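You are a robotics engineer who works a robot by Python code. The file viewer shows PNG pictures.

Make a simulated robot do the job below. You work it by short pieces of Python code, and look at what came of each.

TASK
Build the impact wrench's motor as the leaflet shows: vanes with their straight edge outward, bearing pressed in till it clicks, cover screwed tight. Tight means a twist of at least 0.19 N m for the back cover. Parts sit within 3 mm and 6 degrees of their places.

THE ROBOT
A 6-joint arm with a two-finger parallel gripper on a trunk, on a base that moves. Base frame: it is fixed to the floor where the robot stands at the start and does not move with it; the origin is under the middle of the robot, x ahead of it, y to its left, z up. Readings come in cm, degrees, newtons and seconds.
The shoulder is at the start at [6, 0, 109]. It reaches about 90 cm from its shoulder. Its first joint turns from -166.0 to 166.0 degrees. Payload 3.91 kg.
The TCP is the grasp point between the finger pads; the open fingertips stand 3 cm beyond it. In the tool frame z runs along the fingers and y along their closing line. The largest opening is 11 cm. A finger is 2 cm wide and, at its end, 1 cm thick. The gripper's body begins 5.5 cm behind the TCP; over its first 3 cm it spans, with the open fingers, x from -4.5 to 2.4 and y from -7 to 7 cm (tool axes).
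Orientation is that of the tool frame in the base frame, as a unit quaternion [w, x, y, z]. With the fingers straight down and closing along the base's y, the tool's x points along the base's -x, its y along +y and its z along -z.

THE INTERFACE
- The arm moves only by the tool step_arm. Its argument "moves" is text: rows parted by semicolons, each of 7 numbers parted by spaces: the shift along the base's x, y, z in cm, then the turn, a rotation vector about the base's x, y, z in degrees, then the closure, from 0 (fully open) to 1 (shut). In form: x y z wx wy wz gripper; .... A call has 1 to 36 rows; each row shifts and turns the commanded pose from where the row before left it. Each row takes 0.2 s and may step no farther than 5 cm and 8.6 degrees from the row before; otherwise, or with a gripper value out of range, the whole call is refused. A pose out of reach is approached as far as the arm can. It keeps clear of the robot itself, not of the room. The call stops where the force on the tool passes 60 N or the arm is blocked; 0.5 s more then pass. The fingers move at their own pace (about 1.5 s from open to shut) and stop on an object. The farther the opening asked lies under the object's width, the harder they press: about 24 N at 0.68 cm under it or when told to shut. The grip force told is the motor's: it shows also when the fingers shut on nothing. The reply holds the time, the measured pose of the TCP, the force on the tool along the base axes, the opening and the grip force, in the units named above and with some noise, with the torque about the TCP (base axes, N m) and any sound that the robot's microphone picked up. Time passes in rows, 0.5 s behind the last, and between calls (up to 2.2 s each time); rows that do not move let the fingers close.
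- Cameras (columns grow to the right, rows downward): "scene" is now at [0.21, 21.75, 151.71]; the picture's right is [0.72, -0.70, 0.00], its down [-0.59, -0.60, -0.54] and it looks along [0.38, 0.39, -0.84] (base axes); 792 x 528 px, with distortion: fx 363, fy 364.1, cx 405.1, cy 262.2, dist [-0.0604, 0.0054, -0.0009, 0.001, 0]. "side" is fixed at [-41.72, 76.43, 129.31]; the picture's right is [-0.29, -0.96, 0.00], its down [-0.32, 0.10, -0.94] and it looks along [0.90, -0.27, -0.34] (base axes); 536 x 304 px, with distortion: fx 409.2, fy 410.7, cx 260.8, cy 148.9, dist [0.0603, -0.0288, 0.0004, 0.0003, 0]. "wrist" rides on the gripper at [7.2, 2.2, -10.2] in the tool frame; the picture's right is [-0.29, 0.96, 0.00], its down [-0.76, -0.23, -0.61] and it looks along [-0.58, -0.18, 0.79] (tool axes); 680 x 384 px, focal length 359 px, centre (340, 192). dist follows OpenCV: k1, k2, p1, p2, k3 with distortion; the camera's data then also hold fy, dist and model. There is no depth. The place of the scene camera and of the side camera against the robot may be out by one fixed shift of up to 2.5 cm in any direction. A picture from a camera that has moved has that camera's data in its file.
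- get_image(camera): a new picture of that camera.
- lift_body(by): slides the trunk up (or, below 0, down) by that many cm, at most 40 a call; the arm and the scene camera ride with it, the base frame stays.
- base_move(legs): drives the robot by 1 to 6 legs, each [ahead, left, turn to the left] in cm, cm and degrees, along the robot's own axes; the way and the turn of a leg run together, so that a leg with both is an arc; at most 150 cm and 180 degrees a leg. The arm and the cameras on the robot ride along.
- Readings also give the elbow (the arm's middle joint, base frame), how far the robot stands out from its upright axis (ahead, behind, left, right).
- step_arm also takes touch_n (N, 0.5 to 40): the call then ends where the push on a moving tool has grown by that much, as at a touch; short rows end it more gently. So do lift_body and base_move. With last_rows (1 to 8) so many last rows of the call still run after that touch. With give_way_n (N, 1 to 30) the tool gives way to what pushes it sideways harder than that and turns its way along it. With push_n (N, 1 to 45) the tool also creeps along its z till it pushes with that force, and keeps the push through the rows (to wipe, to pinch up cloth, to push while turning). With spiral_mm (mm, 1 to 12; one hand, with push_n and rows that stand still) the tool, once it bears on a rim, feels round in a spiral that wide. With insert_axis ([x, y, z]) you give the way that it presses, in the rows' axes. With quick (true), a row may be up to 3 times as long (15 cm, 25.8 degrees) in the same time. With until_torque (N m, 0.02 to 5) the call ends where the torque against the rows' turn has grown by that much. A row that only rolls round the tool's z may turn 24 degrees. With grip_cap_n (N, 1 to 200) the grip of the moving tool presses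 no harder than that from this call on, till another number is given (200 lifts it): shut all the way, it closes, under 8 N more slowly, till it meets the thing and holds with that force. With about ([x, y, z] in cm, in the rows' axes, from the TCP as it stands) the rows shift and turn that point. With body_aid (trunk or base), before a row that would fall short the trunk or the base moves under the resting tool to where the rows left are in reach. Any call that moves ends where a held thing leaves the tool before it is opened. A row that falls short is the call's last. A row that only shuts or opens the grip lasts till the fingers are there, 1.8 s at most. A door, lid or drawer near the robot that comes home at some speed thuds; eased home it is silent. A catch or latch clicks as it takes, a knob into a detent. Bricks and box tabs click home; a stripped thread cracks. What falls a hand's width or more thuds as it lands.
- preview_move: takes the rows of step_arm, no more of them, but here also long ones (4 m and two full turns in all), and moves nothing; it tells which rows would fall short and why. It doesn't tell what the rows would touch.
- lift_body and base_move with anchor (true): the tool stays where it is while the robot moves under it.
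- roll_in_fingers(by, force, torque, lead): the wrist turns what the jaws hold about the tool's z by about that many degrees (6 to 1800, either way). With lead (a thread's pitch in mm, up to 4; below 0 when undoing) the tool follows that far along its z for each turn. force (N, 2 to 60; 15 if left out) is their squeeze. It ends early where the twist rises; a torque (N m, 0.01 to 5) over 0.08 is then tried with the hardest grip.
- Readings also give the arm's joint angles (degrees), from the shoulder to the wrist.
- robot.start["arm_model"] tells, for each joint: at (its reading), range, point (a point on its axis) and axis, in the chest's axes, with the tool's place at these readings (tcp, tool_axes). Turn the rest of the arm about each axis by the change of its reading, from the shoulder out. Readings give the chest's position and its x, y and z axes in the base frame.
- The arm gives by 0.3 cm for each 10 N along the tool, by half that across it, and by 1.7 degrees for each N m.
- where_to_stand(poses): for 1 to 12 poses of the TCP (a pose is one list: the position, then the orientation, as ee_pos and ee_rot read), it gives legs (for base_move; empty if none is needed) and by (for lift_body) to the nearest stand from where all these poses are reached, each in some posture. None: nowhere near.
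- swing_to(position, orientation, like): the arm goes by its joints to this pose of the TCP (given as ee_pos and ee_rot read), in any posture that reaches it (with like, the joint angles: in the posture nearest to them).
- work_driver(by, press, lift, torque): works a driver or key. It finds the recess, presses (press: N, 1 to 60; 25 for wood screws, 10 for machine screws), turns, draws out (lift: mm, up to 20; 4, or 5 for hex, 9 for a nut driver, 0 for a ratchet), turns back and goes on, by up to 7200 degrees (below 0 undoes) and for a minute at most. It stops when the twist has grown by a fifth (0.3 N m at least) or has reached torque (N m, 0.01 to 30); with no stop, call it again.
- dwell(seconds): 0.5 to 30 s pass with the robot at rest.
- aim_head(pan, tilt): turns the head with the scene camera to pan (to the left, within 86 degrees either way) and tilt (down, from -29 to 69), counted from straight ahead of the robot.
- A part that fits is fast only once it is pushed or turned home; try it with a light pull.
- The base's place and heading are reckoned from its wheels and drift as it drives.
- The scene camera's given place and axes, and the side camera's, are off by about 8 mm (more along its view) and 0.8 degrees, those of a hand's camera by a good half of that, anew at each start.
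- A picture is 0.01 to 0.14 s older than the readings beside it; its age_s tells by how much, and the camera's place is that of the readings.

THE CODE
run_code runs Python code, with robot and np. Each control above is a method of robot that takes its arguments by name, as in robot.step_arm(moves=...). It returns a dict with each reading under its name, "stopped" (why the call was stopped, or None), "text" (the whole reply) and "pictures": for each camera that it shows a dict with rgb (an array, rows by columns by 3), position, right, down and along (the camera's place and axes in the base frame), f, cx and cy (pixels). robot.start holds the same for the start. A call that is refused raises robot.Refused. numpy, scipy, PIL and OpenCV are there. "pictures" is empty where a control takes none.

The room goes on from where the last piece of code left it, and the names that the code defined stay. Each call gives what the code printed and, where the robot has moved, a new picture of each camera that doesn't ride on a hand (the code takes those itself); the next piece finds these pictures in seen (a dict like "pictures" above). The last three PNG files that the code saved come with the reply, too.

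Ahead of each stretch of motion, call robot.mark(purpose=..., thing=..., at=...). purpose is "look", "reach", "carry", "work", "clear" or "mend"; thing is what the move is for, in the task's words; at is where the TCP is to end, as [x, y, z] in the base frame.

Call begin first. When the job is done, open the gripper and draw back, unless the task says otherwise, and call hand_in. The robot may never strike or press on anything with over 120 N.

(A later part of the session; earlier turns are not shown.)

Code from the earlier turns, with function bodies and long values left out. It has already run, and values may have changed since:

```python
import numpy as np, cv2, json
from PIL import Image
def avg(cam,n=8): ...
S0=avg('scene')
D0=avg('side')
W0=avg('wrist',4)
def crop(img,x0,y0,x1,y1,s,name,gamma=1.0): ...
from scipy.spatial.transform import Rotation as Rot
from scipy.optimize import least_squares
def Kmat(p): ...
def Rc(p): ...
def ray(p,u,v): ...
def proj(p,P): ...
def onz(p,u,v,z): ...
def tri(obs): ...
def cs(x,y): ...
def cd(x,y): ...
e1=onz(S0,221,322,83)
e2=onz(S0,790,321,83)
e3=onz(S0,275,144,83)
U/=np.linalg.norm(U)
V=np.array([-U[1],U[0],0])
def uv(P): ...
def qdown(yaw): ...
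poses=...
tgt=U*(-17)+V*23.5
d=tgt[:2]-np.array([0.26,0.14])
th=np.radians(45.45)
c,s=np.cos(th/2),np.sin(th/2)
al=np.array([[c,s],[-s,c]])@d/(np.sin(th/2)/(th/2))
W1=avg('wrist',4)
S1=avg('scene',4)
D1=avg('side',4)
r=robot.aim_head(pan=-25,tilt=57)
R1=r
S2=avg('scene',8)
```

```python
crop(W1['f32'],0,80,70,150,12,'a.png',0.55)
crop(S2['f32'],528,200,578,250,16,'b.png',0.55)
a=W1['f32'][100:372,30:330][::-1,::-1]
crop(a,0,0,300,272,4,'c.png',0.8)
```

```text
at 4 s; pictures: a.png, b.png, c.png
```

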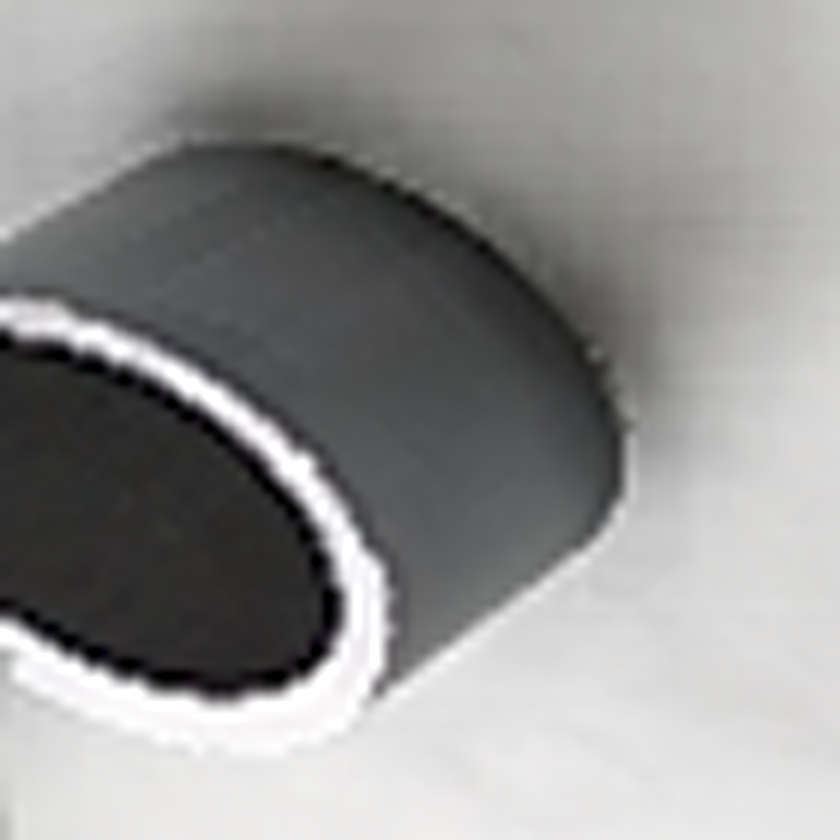

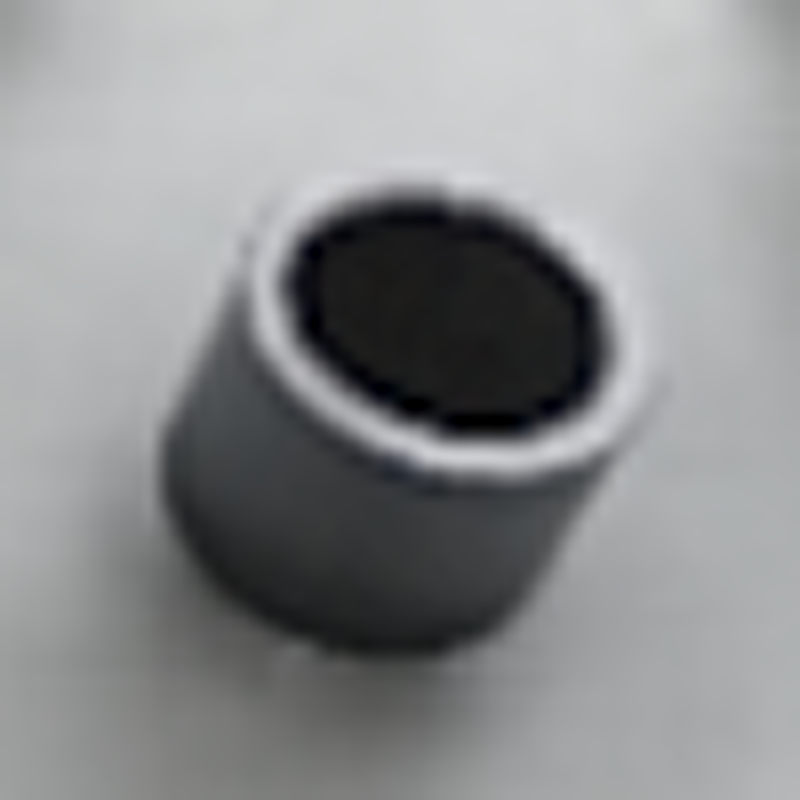

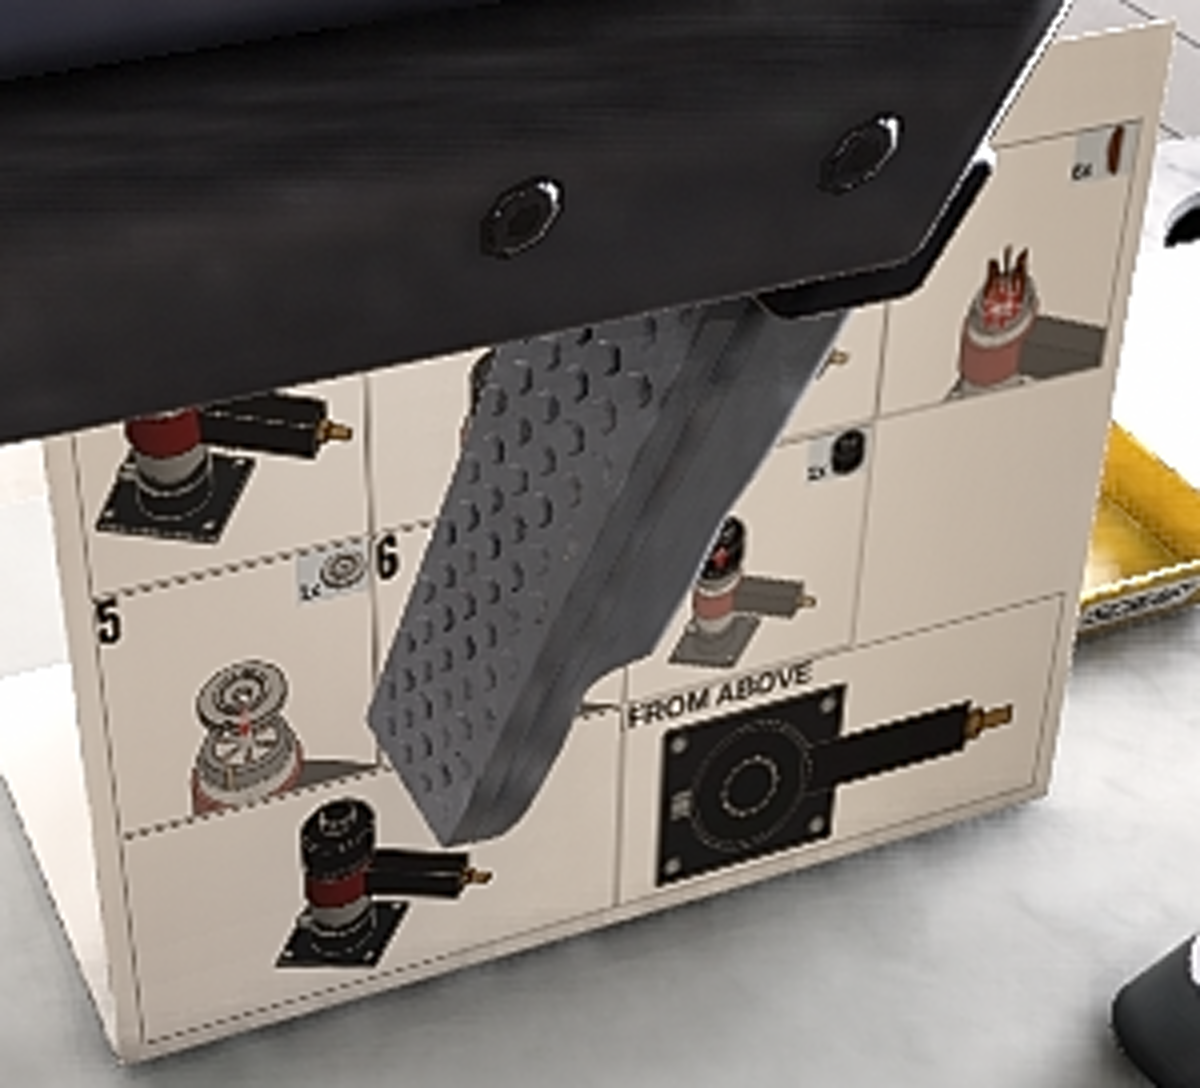

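```python
def Rq(q): return Rot.from_quat([q[1],q[2],q[3],q[0]])
HEAD=45.0
def Rdown(yaw):  # yaw relative to the robot's heading, CCW
    return Rot.from_euler('z',HEAD+yaw,degrees=True)*Rot.from_quat([0,1,0,0])
def yaw_of(R):
    x=-R.as_matrix()[:,0]; return (np.degrees(np.arctan2(x[1],x[0]))-HEAD+180)%360-180
cW=onz(W1,(150+.5)/12-.5-2,80+520/12,87.2)
pts=[(0,300),(120,330),(300,440),(380,570),(385,660),(330,738),(240,755),(120,735),(30,690)]
P=np.array([onz(W1,(a+.5)/12-.5,80+(b+.5)/12-.5,87.2) for a,b in pts])
def fitc(P):
    A=np.c_[2*P[:,:2],np.ones(len(P))]; s=np.linalg.lstsq(A,(P[:,:2]**2).sum(1),rcond=None)[0]; return s[:2],np.sqrt(s[2]+s[:2]@s[:2])
c,rr=fitc(P); g=onz(W1,0.2,80+655/12-.5,87.2); print(c,rr,g,np.degrees(np.arctan2(*(g[:2]-c)[::-1]))-HEAD)
print('scene',onz(S2,528+445/16-.5,200+320/16-.5,87.2))
print('housing',tri([(W1,330+525/10-.5,385/10-.5),(S2,150+708/4-.5,100+701/4-.5)]))
print('pin',tri([(W1,330+465/10-.5,138/10-.5),(S2,150+716/4-.5,100+735/4-.5)]))
print('hole',tri([(W1,330+496/10-.5,311/10-.5),(S1,620,363.5)]))
print('cyl',tri([(W1,11,80+525/12),(S2,528+445/16-.5,200+320/16-.5)]))
print('bearing',tri([(W1,419,204.5),(S2,150+571/4-.5,100+397/4-.5)]))
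print(robot.preview_move(moves='35 -35 -20 0 0 -90 0.2')['text'])
```

```text
[59.799 24.255] 2.9156796884165628 [62.164 23.175 87.2  ] -69.5425121082406
scene [60.517 23.216 87.2  ]
housing (array([24.034, 61.382, 97.704]), [0.157918083234357, 0.15791808323435916])
pin (array([22.336, 59.798, 98.568]), [0.31601733227382006, 0.31601733227381995])
hole (array([24.254, 61.222, 94.495]), [0.10792628615853171, 0.10792628615851492])
cyl (array([62.361, 22.76 , 84.764]), [0.3674443540808284, 0.3674443540808443])
bearing (array([41.623, 79.652, 92.266]), [0.4015734921531571, 0.40157349215316246])
every row is in reach
at 4 s; pictures: scene, side
```

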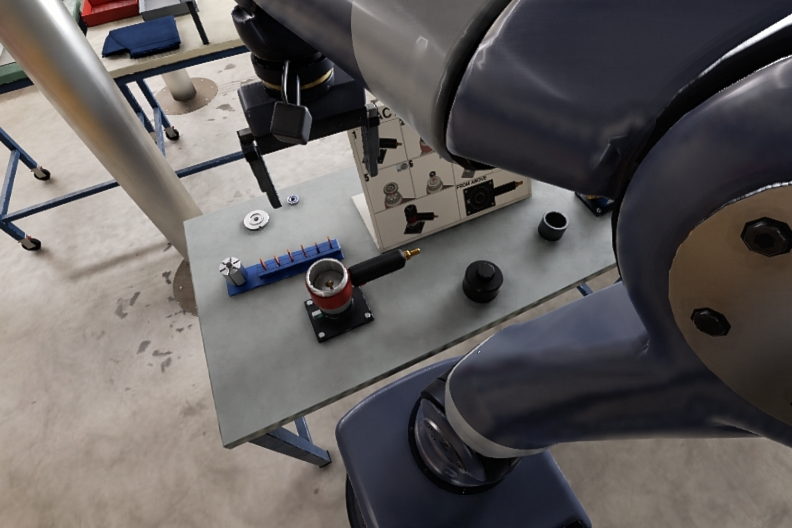

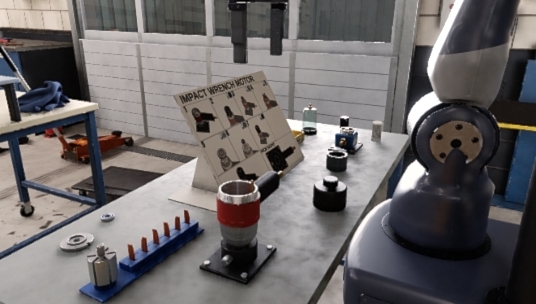

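```python
ST={'r':R1,'grip':0.0}
LOG=[]
def cur():
    r=ST['r']; return np.array(r['ee_pos'],float),Rq(r['ee_rot'])
def show(r):
    p,R=np.array(r['ee_pos']),Rq(r['ee_rot']); z=R.as_matrix()[:,2]
    print('t',r['time'],'pos',p,'yaw %.2f'%yaw_of(R),'tilt',np.degrees(z[:2]).round(2),'F',r['contact_force'],'T',r['wrist_torque'],'open',r['opening'],'gf',r['gripper_force'],'stop',r['stopped'])
    known=('time','ee_pos','ee_rot','contact_force','wrist_torque','opening','gripper_force','joint angles','elbow','trunk travel','robot x','stands out','chest','head pan')
    for l in r['text'].split('\n'):
        if not l.startswith(known): print('   >',l)
def G(width): return float(np.clip(1-width/10.97,0,1))
def plan(wps,vmax=4.5,wmax=8.0,ease=True,blend=2.0,p0=None,R0=None,g0=None):
    # wps: list of (pos, Rot or None, closure or None); returns rows on one flowing path
    if p0 is None: p0,R0=cur()
    g0=ST['grip'] if g0 is None else g0
    P=[p0];Rs=[R0];Gs=[g0]
    for p,R,g in wps:
        P.append(np.array(p,float)); Rs.append(Rs[-1] if R is None else R); Gs.append(Gs[-1] if g is None else g)
    rv=[np.zeros(3)]
    for a,b in zip(Rs[:-1],Rs[1:]): rv.append(rv[-1]+(b*a.inv()).as_rotvec(degrees=True))
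    X=np.c_[np.array(P),np.array(rv),np.array(Gs)]
    L=np.array([max(np.linalg.norm(X[i+1,:3]-X[i,:3])/vmax,np.linalg.norm(X[i+1,3:6]-X[i,3:6])/wmax,1e-3) for i in range(len(X)-1)])
    s=np.r_[0,np.cumsum(L)]; T=s[-1]
    n=max(1,int(np.ceil(T+(1.0 if ease and T>1 else 0))))
    w=np.ones(n)
    if ease and n>2: w[0]=w[-1]=0.5
    t=np.r_[0,np.cumsum(w)]/w.sum()*T
    Y=np.array([np.interp(t,s,X[:,k]) for k in range(7)]).T
    rows=np.c_[np.diff(Y[:,:6],axis=0),Y[1:,6]]
    return rows
def fmt(rows): return '; '.join(' '.join('%.4f'%v for v in r) for r in rows)
def step(rows,**kw):
    rows=np.atleast_2d(np.array(rows,float))
    r=robot.step_arm(moves=fmt(rows),**kw); ST['r']=r; ST['grip']=float(rows[-1,6]); LOG.append(r); show(r); return r
def go(wps,vmax=4.5,wmax=8.0,hold=0,**kw):
    rows=plan(wps,vmax,wmax)
    if hold: rows=np.r_[rows,[[0,0,0,0,0,0,rows[-1,6]]]*hold]
    return step(rows,**kw)
VW={'W1':W1}
W1['ee']=(np.array([24.785,57.36,122.0]),Rq([0.001,-0.382,0.924,0.0]))
def view(name,n=4):
    ims=[];ps=[]
    for i in range(n):
        p=robot.get_image(camera='wrist')['pictures']['wrist']; ims.append(p['rgb'].astype(np.float32)); ps.append(p)
    q=dict(p)
    for k in('position','right','down','along'): q[k]=np.mean([a[k] for a in ps],0)
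    q['f32']=np.mean(ims,0); q['rgb']=np.clip(q['f32']+.5,0,255).astype(np.uint8); q['ee']=cur(); q['opening']=ST['r']['opening']
    q['sd']=np.std([a['position'] for a in ps],0)
    VW[name]=q; return q
robot.mark(purpose='reach',thing='cylinder',at=[60.3,23.3,89.4])
go([([60.3,23.3,99.0],Rdown(90),G(8.0))])
w=view('c1'); print(w['sd'],ST['r']['joint angles'])
crop(w['f32'],0,0,680,384,2,'a.png',0.8)
```

```text
t 8.4 pos [60.3 23.5 98.8] yaw 89.97 tilt [ 0.11 -0.04] F [0.2, -0.1, -0.1] T [0.08, -0.01, -0.04] open 8.0 gf 0.1 stop None
   > joints allow a turn about the tool's z of: [310.0, -20.0]
[0. 0. 0.] [54.6, 44.3, 0.0, 72.4, -0.1, 63.2, -144.6]
at 8 s; pictures: scene, side, a.png
```

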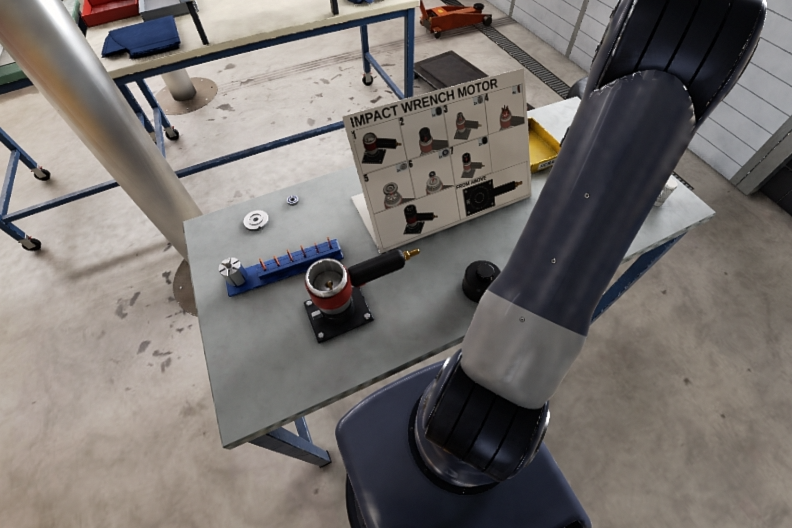

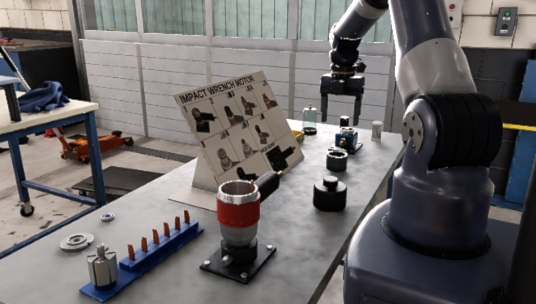

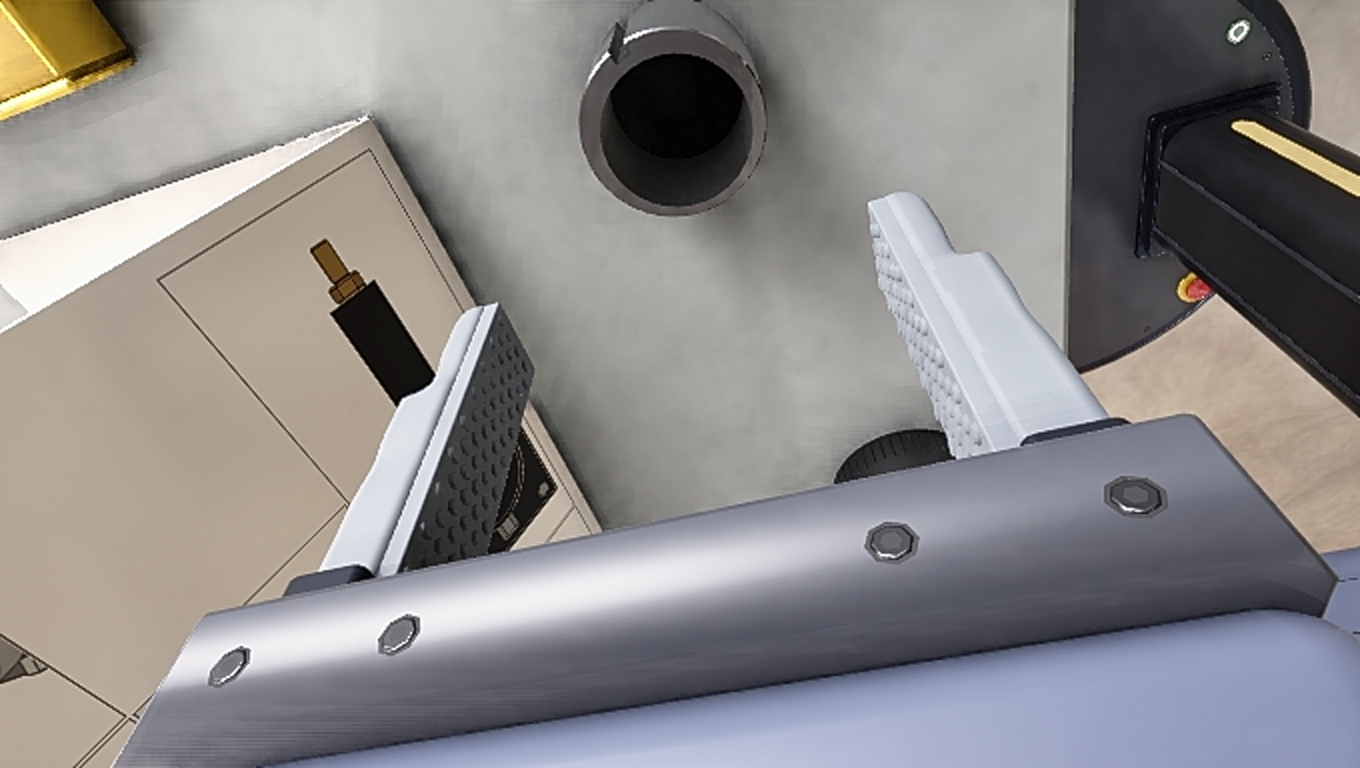

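```python
from scipy.ndimage import map_coordinates, gaussian_filter
def zoom(p,x0,y0,x1,y1,s,name,gamma=1.0,polys=(),pts=(),grid=True,gain=1.0):
    a=p['f32'][y0:y1,x0:x1].astype(np.float32)*gain
    a=(255*(np.clip(a,0,255)/255)**gamma)
    a=np.ascontiguousarray(np.clip(cv2.resize(a,None,fx=s,fy=s,interpolation=cv2.INTER_CUBIC),0,255).astype(np.uint8))
    T=lambda q:((np.array(q,float)-[x0,y0]+.5)*s-.5)
    if grid:
        st=10 if s>=5 else 20 if s>=3 else 50
        for x in range(-(-x0//st)*st,x1,st):
            X=int(T([x,y0])[0]); cv2.line(a,(X,0),(X,10),(255,255,0),1); cv2.putText(a,str(x),(X+2,20),0,0.4,(255,255,0),1)
        for y in range(-(-y0//st)*st,y1,st):
            Y=int(T([x0,y])[1]); cv2.line(a,(0,Y),(10,Y),(255,255,0),1); cv2.putText(a,str(y),(12,Y+4),0,0.4,(255,255,0),1)
    cols=[(0,255,0),(0,255,255),(255,0,255),(255,128,0),(80,120,255),(255,255,0)]
    for i,pl in enumerate(polys):
        cv2.polylines(a,[np.round(T(pl)*16).astype(np.int32)],False,cols[i%6],1,cv2.LINE_AA,4)
    for q in pts:
        cv2.circle(a,tuple(int(v) for v in np.round(T(q)*16)),32,(255,0,0),-1,cv2.LINE_AA,4)
    Image.fromarray(a).save(name)
def circ(c,r,n=90,a0=0,a1=360):
    t=np.radians(np.linspace(a0,a1,n)); return np.c_[c[0]+r*np.cos(t),c[1]+r*np.sin(t),np.full(n,c[2])]
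w=VW['c1']
zoom(w,280,0,395,115,9,'a.png',0.7)
zoom(w,215,135,285,215,12,'b.png',0.7)
zoom(w,420,85,500,165,12,'c.png',1.0)
```

```text
at 8 s; pictures: a.png, b.png, c.png
```

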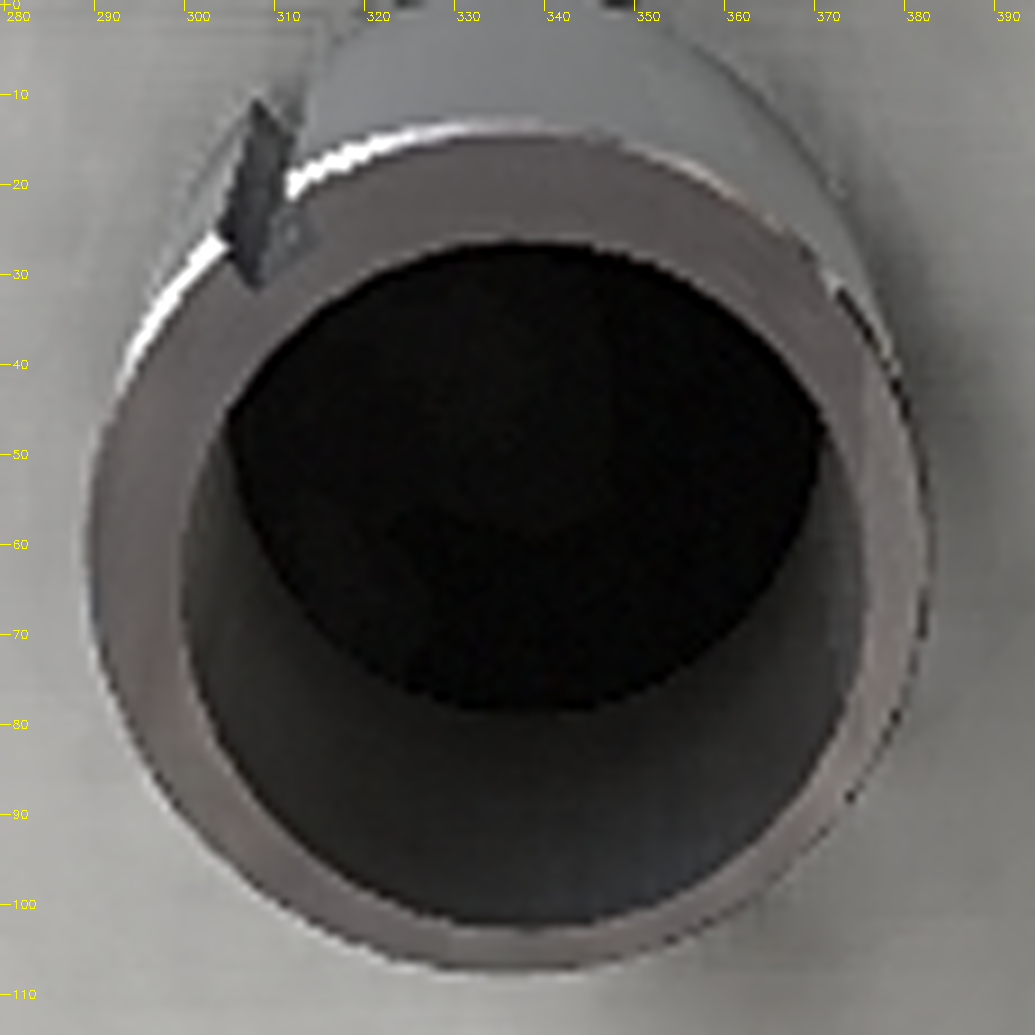

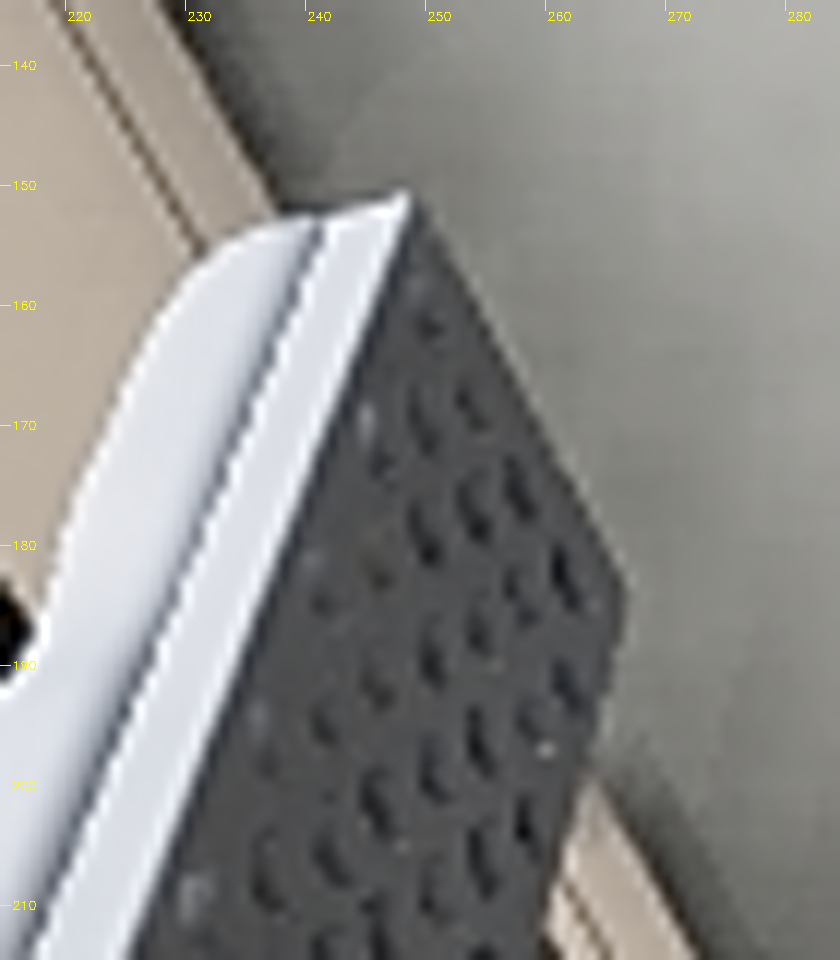

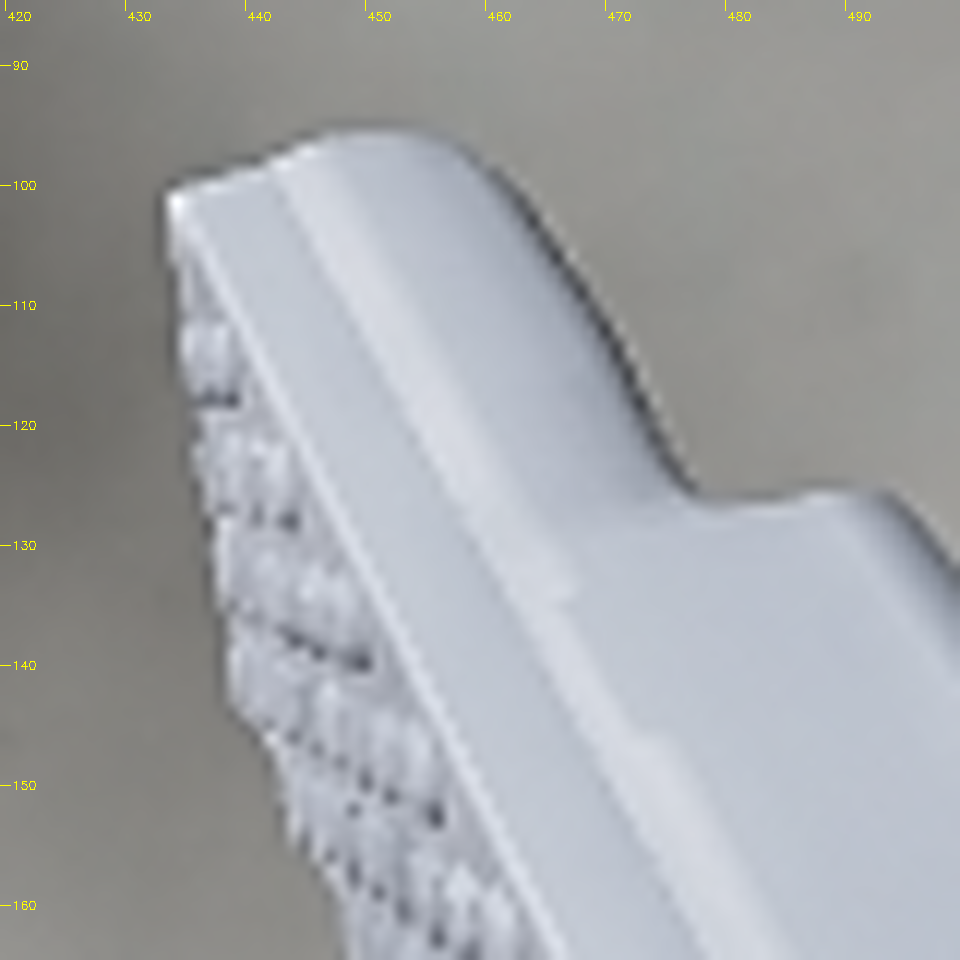

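```python
# nominal mount from the start picture
def mount(w):
    p,R=w['ee']; M=R.as_matrix(); return M.T@(np.array(w['position'])-p), Rc(w)@M
for k in('W1','c1'): print(mount(VW[k]))
def zz(p,boxes,s,name,gamma=1.0,**kw):
    ims=[]
    for b in boxes:
        pp=p if not isinstance(b[0],dict) else b[0]; bb=b if not isinstance(b[0],dict) else b[1:]
        zoom(pp,*bb,s,'_t.png',gamma,**kw); ims.append(np.array(Image.open('_t.png')))
    H=max(i.shape[0] for i in ims)
    Image.fromarray(np.concatenate([np.pad(i,((0,H-i.shape[0]),(0,4),(0,0))) for i in ims],1)).save(name)
    import os; os.remove('_t.png')
zz(W1,[(200,150,250,205),(460,80,510,140)],12,'a.png',0.7)
zz(W0,[(200,150,250,205),(460,80,510,140)],12,'b.png',0.7)
```

```text
(array([  7.165,   2.129, -10.135]), array([[-0.287,  0.958,  0.001],
       [-0.762, -0.227, -0.607],
       [-0.581, -0.175,  0.795]]))
(array([  7.36 ,   2.209, -10.208]), array([[-0.291,  0.957, -0.003],
       [-0.759, -0.232, -0.608],
       [-0.583, -0.175,  0.794]]))
at 8 s; pictures: a.png, b.png
```

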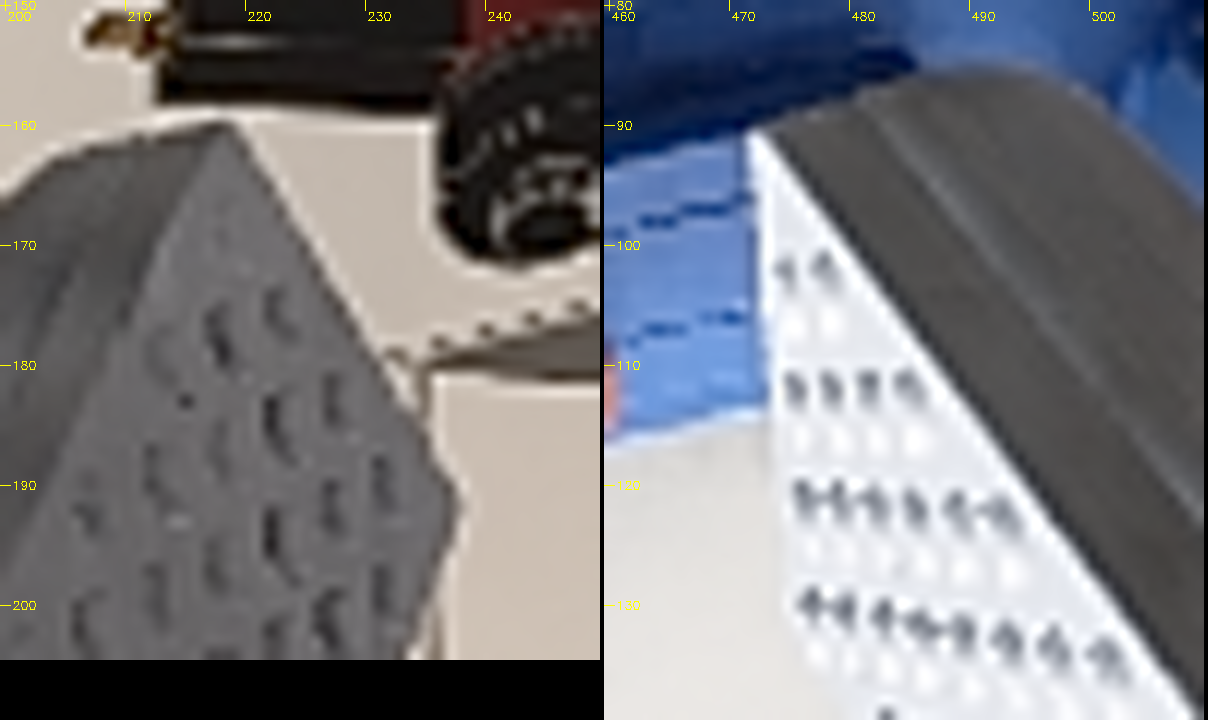

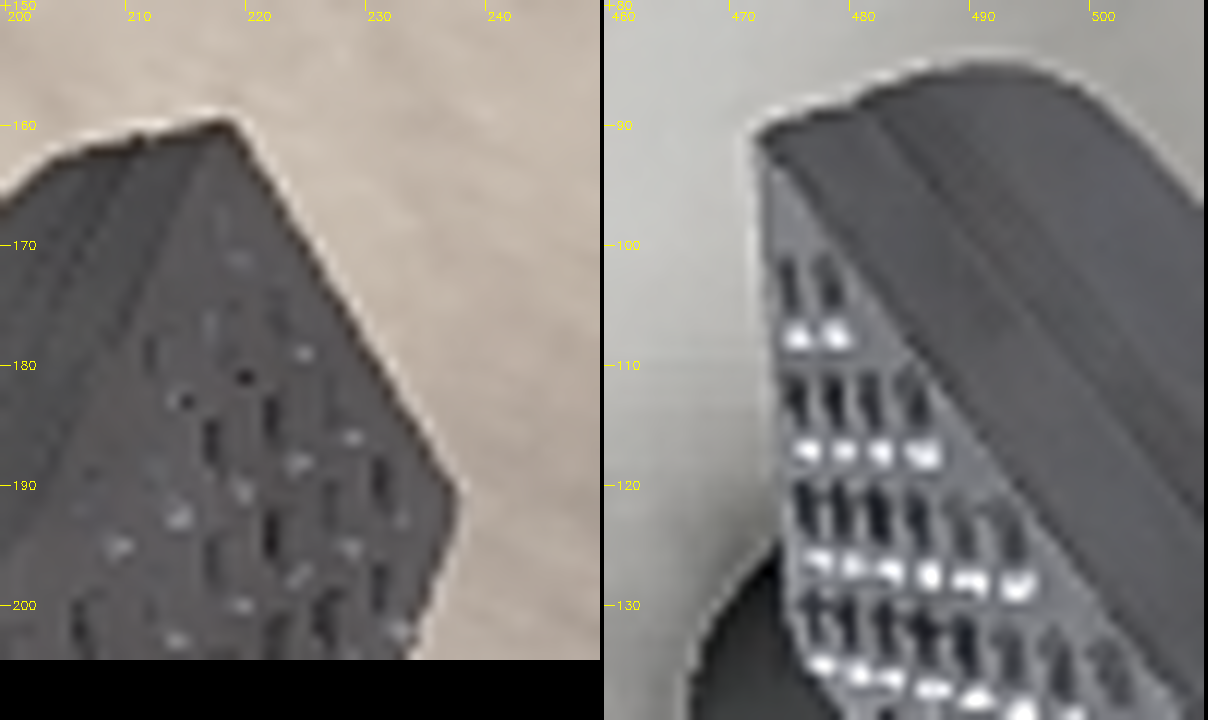

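```python
az=np.radians(17.0); pt=np.radians(37.43)
M_R=np.array([[-np.sin(az),np.cos(az),0],[-np.cos(pt)*np.cos(az),-np.cos(pt)*np.sin(az),-np.sin(pt)],[-np.sin(pt)*np.cos(az),-np.sin(pt)*np.sin(az),np.cos(pt)]])
M_t=np.array([7.2,2.2,-10.2])
def tcp_of(w):
    Rt=Rc(w).T@M_R   # tool axes in base
    return np.array(w['position'])-Rt@M_t, Rot.from_matrix(Rt)
for k,w in [('W0',W0),('W1',W1),('c1',VW['c1'])]:
    p,R=tcp_of(w); print(k,p,yaw_of(R),np.degrees(R.as_matrix()[:2,2]))
def toolcam(h):
    Rm=M_R@Rot.from_rotvec(h[3:6],degrees=True).as_matrix().T
    return {'position':M_t+h[:3],'right':Rm[0],'down':Rm[1],'along':Rm[2],'f':359.4,'cx':339.5,'cy':191.5}
FING=[(10.97,-1,1,218.8,159.4),(10.97,-1,-1,237.8,191.0),(10.97,1,1,471.9,90.6),(10.97,1,-1,474.7,133.5),(8.0,-1,1,248.7,150.5),(8.0,-1,-1,266.9,184.0),(8.0,1,1,433.3,100.3),(8.0,1,-1,438.5,143.3)]
def fres(h,a,do):
    c=toolcam(h); return np.concatenate([proj(c,[sx*a,sy*(o+do)/2,3.0])[0]-[u,v] for o,sy,sx,u,v in FING])
def res(x): return np.r_[fres(x[:6],x[6],x[7])/0.4,x[:3]/0.4,x[3:6]/0.4,(x[6]-1)/0.1,x[7]/0.1]
s=least_squares(res,np.r_[np.zeros(6),1,0]); print(s.x,np.sqrt(np.diag(np.linalg.inv(s.jac.T@s.jac)))); print(fres(s.x[:6],s.x[6],s.x[7]))
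print(fres(np.zeros(6),1,0))
HE=s.x[:6].copy()
```

```text
W0 [ 34.99    6.748 121.961] -44.98989356469454 [-0.002 -0.02 ]
W1 [ 24.836  57.352 121.926] 0.24229214393426446 [ 0.082 -0.064]
c1 [60.368 23.366 98.812] 90.0767235012903 [-0.044 -0.089]
[ 0.383  0.012 -0.221  0.454 -0.091 -0.319  0.964 -0.048] [0.098 0.092 0.098 0.275 0.361 0.158 0.01  0.06 ]
[-0.521 -0.891  0.202  0.659 -0.354  0.224  0.197 -0.103  0.251 -0.188  0.028  0.545 -0.335  0.835  0.596 -1.098]
[-8.079 -3.496 -5.419  0.25  -0.528 -7.63   0.549 -4.704 -6.611 -3.373 -5.032 -0.333 -1.533 -6.248  0.16  -5.095]
at 8 s; pictures: none, as the robot has not moved
```

```python
def cam(w,h=None):
    h=HE if h is None else h
    p,R=tcp_of(w); M=R.as_matrix(); c=toolcam(h)
    return {'position':p+M@c['position'],'right':M@c['right'],'down':M@c['down'],'along':M@c['along'],'f':359.4,'cx':339.5,'cy':191.5,'f32':w['f32']}
def ray(p,u,v):
    if 'dist' in p:
        xy=cv2.undistortPoints(np.array([[[u,v]]],float),Kmat(p),np.array(p['dist'],float))[0,0]
    else: xy=((u-p['cx'])/p['f'],(v-p['cy'])/p['f'])
    r=Rc(p).T@np.array([xy[0],xy[1],1.]); return r/np.linalg.norm(r)
def edges(w,px,rng=3,sign=0,minmag=3,chan=None):
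    # px: polyline in the picture; search along normals for the strongest step. sign>0: brighter to the normal's side
    img=w['f32']; t=np.gradient(px,axis=0); nrm=np.c_[t[:,1],-t[:,0]]; nrm/=np.linalg.norm(nrm,axis=1)[:,None]
    g=gaussian_filter(img.mean(2) if chan is None else img@np.array(chan,np.float32),0.5); out=[]
    ss=np.arange(-rng,rng+1e-6,0.1)
    for q,n in zip(px,nrm):
        if not(2<q[0]<img.shape[1]-3 and 2<q[1]<img.shape[0]-3): continue
        tt=np.array([-n[1],n[0]])
        v=np.mean([map_coordinates(g,[q[1]+ss*n[1]+k*tt[1],q[0]+ss*n[0]+k*tt[0]],order=3,prefilter=False,mode='nearest') for k in(-.7,0,.7)],0)
        d=np.gradient(v,ss); d=np.abs(d) if sign==0 else d*sign
        i=np.argmax(d)
        if 0<i<len(ss)-1 and d[i]>minmag: out.append(q+ss[i]*n)
    return np.array(out)
def backp(c,px,z):
    px=np.atleast_2d(px); d=np.c_[(px[:,0]-c['cx'])/c['f'],(px[:,1]-c['cy'])/c['f'],np.ones(len(px))]@Rc(c); o=np.array(c['position'])
    return o+d*((z-o[2])/d[:,2])[:,None]
def rfit(P,r=None):
    c,r0=fitc(P)
    if r is None:
        s=least_squares(lambda x:np.linalg.norm(P[:,:2]-x[:2],axis=1)-x[2],np.r_[c,r0],loss='soft_l1',f_scale=0.02); return s.x[:2],s.x[2],np.median(np.abs(s.fun))
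    s=least_squares(lambda x:np.linalg.norm(P[:,:2]-x[:2],axis=1)-r,c,loss='soft_l1',f_scale=0.02); return s.x[:2],r,np.median(np.abs(s.fun))
def fitcircle(w,c0,r0,arcs=((0,360),),rng=3,sign=0,it=2,h=None,chan=None):
    c=cam(w,h); cc=np.array(c0,float); r=r0
    for i in range(it):
        E=[edges(w,proj(c,circ(cc,r,max(5,int((b-a)/4)),a,b)),rng if i==0 else min(rng,1.5),sign,chan=chan) for a,b in arcs]
        E=np.concatenate([e for e in E if len(e)])
        xy,r,e=rfit(backp(c,E,cc[2])); cc[:2]=xy
    return cc,r,e,E
w=VW['c1']; c=cam(w)
for z in (87.0,87.3):
    o=rfit(backp(c,np.array([(289.3,60),(295,83),(310,100),(336,107.5),(360,101.5),(377,84),(383,60),(378,38),(360,19.5),(336,12.5),(318,16),(296,34)]),z)); 
    i=rfit(backp(c,np.array([(299.7,66),(305,45),(320,31),(338,26.3),(356,31),(371,46),(375.7,66),(370,85),(355,99),(338,102.8),(320,98.5),(305,85)]),z))
    gpts=backp(c,np.array([(304.3,26),(308,32),(315,26.5),(311.3,20.5)]),z)
    gm=gpts.mean(0)
    print(z,o,i,'groove dir',np.degrees(np.arctan2(*(gm[:2]-o[0])[::-1]))-HEAD,'ecc dir',np.degrees(np.arctan2(*(o[0]-i[0])[::-1]))-HEAD,np.linalg.norm(o[0]-i[0]),np.linalg.norm(gpts[:,:2]-o[0],axis=1),np.linalg.norm(gpts[0]-gpts[3]),np.linalg.norm(gpts[1]-gpts[2]))
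# inner bottom rim
pb=np.array([(305,47),(309,62),(320,74),(337,78.7),(355,74),(366,62),(370.5,48)])
for z in (82.7,83,83.3): print(z,rfit(backp(c,pb,z)))
c1w=cam(W1)
P=backp(c1w,np.array([((a+.5)/12-.5,80+(b+.5)/12-.5) for a,b in pts]),87.0); print('W1',rfit(P))
print('leaf corner',tri([(c1w,68,172.5),(c,185,57)]))
```

```text
87.0 (array([61.033, 22.997]), np.float64(2.879213913697287), np.float64(0.009937728806687751)) (array([60.852, 23.123]), np.float64(2.3445443090179507), np.float64(0.005799209721858656)) groove dir -71.48726183837712 ecc dir -79.8294645561133 0.2207056349616393 [2.828 2.454 2.454 2.83 ] 0.5108346250998863 0.5159032837092953
87.3 (array([61.076, 22.909]), np.float64(2.840390555337628), np.float64(0.009819445615458555)) (array([60.897, 23.033]), np.float64(2.3129294142230203), np.float64(0.0057295444537155404)) groove dir -71.48716354891098 ecc dir -79.83708005672347 0.21775032260488 [2.79  2.421 2.421 2.792] 0.5039443378749154 0.5089446289306214
82.7 (array([60.9  , 23.141]), np.float64(2.337490597695791), np.float64(0.012469690400531697))
83 (array([60.937, 23.066]), np.float64(2.3110633928006497), np.float64(0.0123468462552907))
83.3 (array([60.974, 22.99 ]), np.float64(2.2846365063840945), np.float64(0.012223424554920204))
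W1 (array([60.838, 23.512]), np.float64(2.9864657062732696), np.float64(0.0122059112497781))
leaf corner (array([70.445, 29.248, 82.546]), [0.15665543519099978, 0.1566554351909889])
at 8 s; pictures: none, as the robot has not moved
```

```python
def cur():
    w=robot.get_image(camera='wrist')['pictures']['wrist']; return tcp_of(w)
def view(name,n=4):
    ims=[]
    for i in range(n):
        p=robot.get_image(camera='wrist')['pictures']['wrist']; ims.append(p['rgb'].astype(np.float32))
    q=dict(p); q['f32']=np.mean(ims,0); q['rgb']=np.clip(q['f32']+.5,0,255).astype(np.uint8); q['opening']=ST['r']['opening']; q['ee_read']=ST['r']['ee_pos']
    VW[name]=q; p,R=tcp_of(q); print('view',name,'tcp',p,'yaw %.2f'%yaw_of(R),'tilt',np.degrees(R.as_matrix()[:2,2]).round(2),'age',q['age_s']); return q
print(cur()[0])
go([([61.0,23.0,91.3],Rdown(105),G(7.4))],vmax=3.5)
w=view('c2')
zoom(w,150,0,530,260,3,'a.png',0.7)
```

```text
[60.368 23.366 98.812]
t 9.5 pos [60.9  23.06 91.52] yaw 104.73 tilt [-0.05  0.25] F [0.4, -0.1, -0.1] T [0.0, 0.01, 0.01] open 7.43 gf 0.1 stop None
   > joints allow a turn about the tool's z of: [330.0, -10.0]
view c2 tcp [60.741 22.757 91.445] yaw 104.91 tilt [-0.12  0.24] age 0.03
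at 10 s; pictures: scene, side, a.png
```

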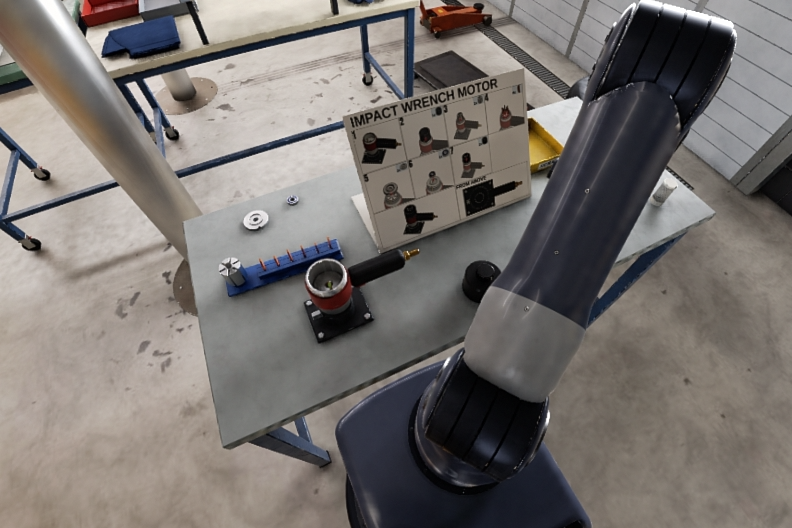

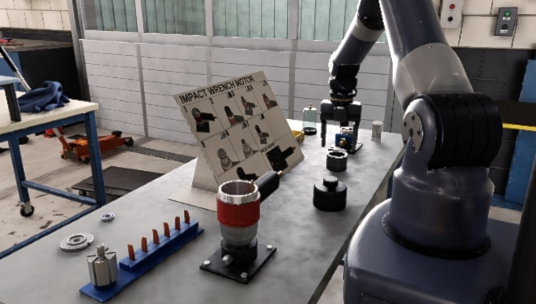

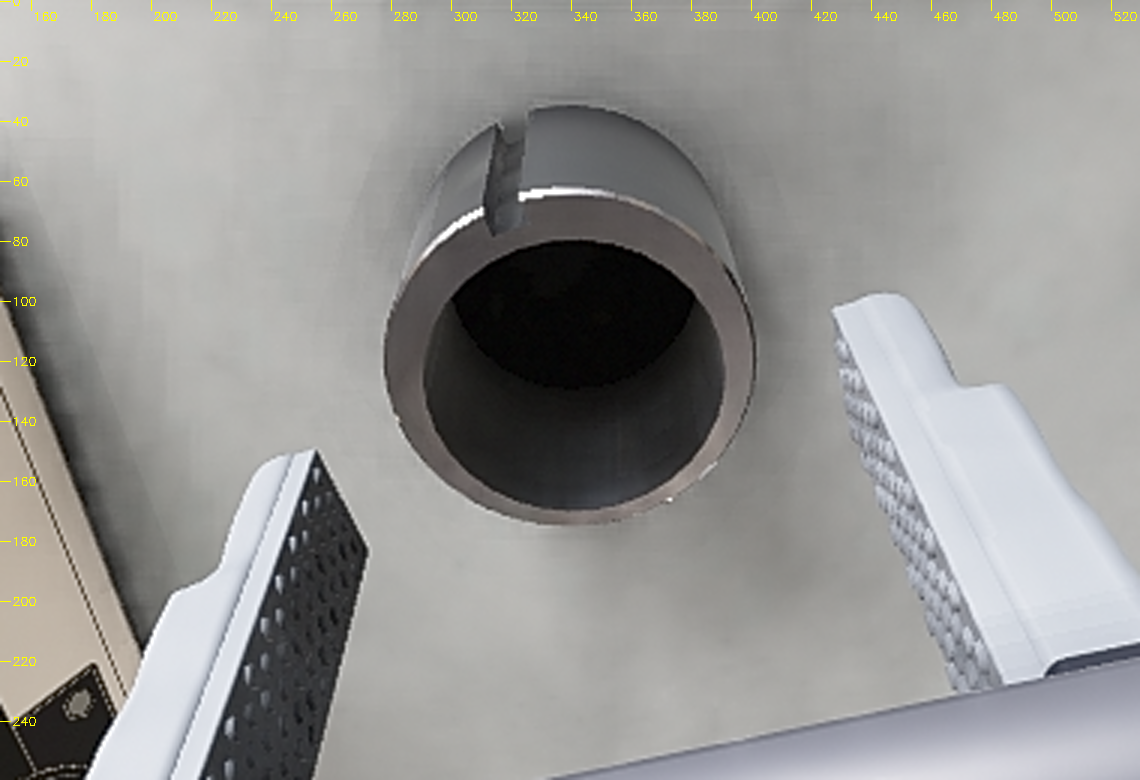

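```python
w2=view('c2b')
print(np.abs(w2['f32']-VW['c2']['f32']).mean())
a=cv2.phaseCorrelate(VW['c2']['f32'][20:190,260:420].mean(2),w2['f32'][20:190,260:420].mean(2)); print(a)
r=robot.get_image(camera='wrist'); print(r.keys())
for z in (86.7,87.0,87.3):
  for nm in('c1','c2','c2b'):
    ci,ri,e,E=fitcircle(VW[nm],[60.87,23.1,z],2.33,rng=5 if nm!='c1' else 3,sign=1)
    co,ro,e2,E2=fitcircle(VW[nm],[ci[0]+.18,ci[1]-.12,z],2.87,arcs=((45,230),),rng=2.5,sign=1)
    print(z,nm,ci,round(ri,3),round(e,4),co,round(ro,3),round(e2,4))
zoom(w2,265,25,415,185,7,'a.png',0.7,pts=np.r_[E,E2])
```

```text
view c2b tcp [60.741 22.757 91.445] yaw 104.91 tilt [-0.12  0.24] age 0.03
4.998961
((0.00562711262695359, -0.002519780522476367), 1.000221989121702)
dict_keys(['stopped', 'text', 'taken', 'pictures'])
Traceback (most recent call last):
  File "code15", line 9, in <module>
    co,ro,e2,E2=fitcircle(VW[nm],[ci[0]+.18,ci[1]-.12,z],2.87,arcs=((45,230),),rng=2.5,sign=1)
                ~~~~~~~~~^^^^^^^^^^^^^^^^^^^^^^^^^^^^^^^^^^^^^^^^^^^^^^^^^^^^^^^^^^^^^^^^^^^^^
  File "code13", line 36, in fitcircle
    E=np.concatenate([e for e in E if len(e)])
ValueError: need at least one array to concatenate
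at 10 s; pictures: none, as the robot has not moved
```

```python
def fitcircle(w,c0,r0,arcs=((0,360),),rng=3,sign=0,it=3,h=None,chan=None,r=None,minmag=2):
    # sign>0: brighter outside
    c=cam(w,h); cc=np.array(c0,float); rr=r0
    for i in range(it):
        E=[]
        for a,b in arcs:
            px=proj(c,circ(cc,rr,max(5,int((b-a)/4)),a,b)); t=px[1]-px[0]; out=np.sign(np.array([t[1],-t[0]])@(px[0]-proj(c,cc)[0]))
            E.append(edges(w,px,rng if i==0 else min(rng,2),sign*out,chan=chan,minmag=minmag))
        E=np.concatenate([e for e in E if len(e)])
        xy,rr,e=rfit(backp(c,E,cc[2]),r); cc[:2]=xy
    return cc,rr,e,E
c2=cam(VW['c2'])
pin_=np.array([(290.3,123),(300,98),(320,83),(341,79.3),(365,84),(383,98),(391,123),(383,150),(365,165),(341,169.5),(315,164),(298,148)])
for z in (86.7,87.0,87.3):
  i2=rfit(backp(c2,pin_,z))
  for nm in('c1','c2'):
    c0=[60.87,23.1,z] if nm=='c1' else [*i2[0],z]
    ci,ri,e,E=fitcircle(VW[nm],c0,2.33,rng=3,sign=1)
    co,ro,e2,E2=fitcircle(VW[nm],[ci[0]+.18,ci[1]-.12,z],ri*1.228,arcs=((30,250),),rng=2.5,sign=1)
    print(z,nm,ci,round(ri,3),round(e,4),co,round(ro,3),round(e2,4))
zoom(w2,265,25,415,185,7,'a.png',0.7,pts=np.r_[E,E2])
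```

```text
86.7 c1 [60.806 23.205 86.7  ] 2.376 0.0061 [60.981 23.08  86.7  ] 2.933 0.0072
86.7 c2 [60.761 22.899 86.7  ] 2.349 0.005 [60.953 22.781 86.7  ] 2.884 0.0068
87.0 c1 [60.851 23.115 87.   ] 2.344 0.0063 [61.023 22.991 87.   ] 2.894 0.0069
87.0 c2 [60.869 22.782 87.   ] 2.302 0.005 [61.058 22.666 87.   ] 2.827 0.0065
87.3 c1 [60.896 23.025 87.3  ] 2.312 0.0061 [61.065 22.904 87.3  ] 2.855 0.0073
87.3 c2 [60.977 22.665 87.3  ] 2.255 0.0048 [61.162 22.551 87.3  ] 2.769 0.0059
at 10 s; pictures: a.png
```

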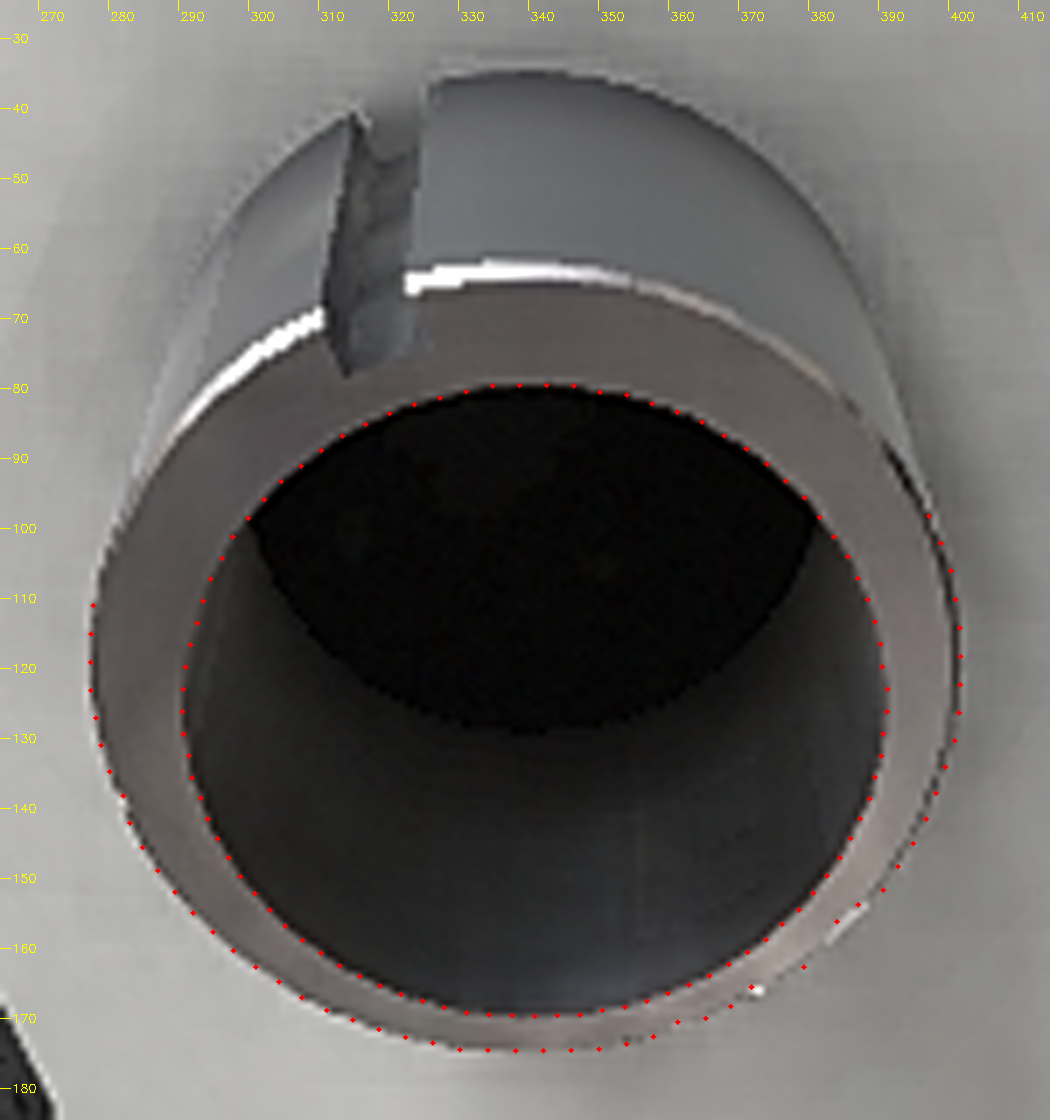

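```python
def fingers(p,R,o):
    M=R.as_matrix(); L=[]
    for sy in(-1,1):
        L.append(np.array([p+M@np.array(v) for v in [(1,sy*o/2,0),(1,sy*o/2,3),(-1,sy*o/2,3),(-1,sy*o/2,0),(-1,sy*(o/2+1),0),(-1,sy*(o/2+1),3),(1,sy*(o/2+1),3),(1,sy*(o/2+1),0)]]))
    return L
Fg=fingers(np.array([24.8,57.36,121.95]),Rdown(0.1),10.97)
zoom(D1,215,10,305,80,10,'a.png',0.6,polys=[proj(D1,f) for f in Fg])
zoom(S2,240,140,400,220,7,'b.png',0.6,polys=[proj(S2,f) for f in Fg])
D2=avg('side',6)
Fg2=fingers(np.array([60.95,23.0,91.35]),Rdown(105),7.4)
zoom(D2,305,120,375,185,12,'c.png',0.6,polys=[proj(D2,f) for f in Fg2]+[proj(D2,circ([60.9,23.3,85.75],3.05))])
```

```text
at 10 s; pictures: a.png, b.png, c.png
```

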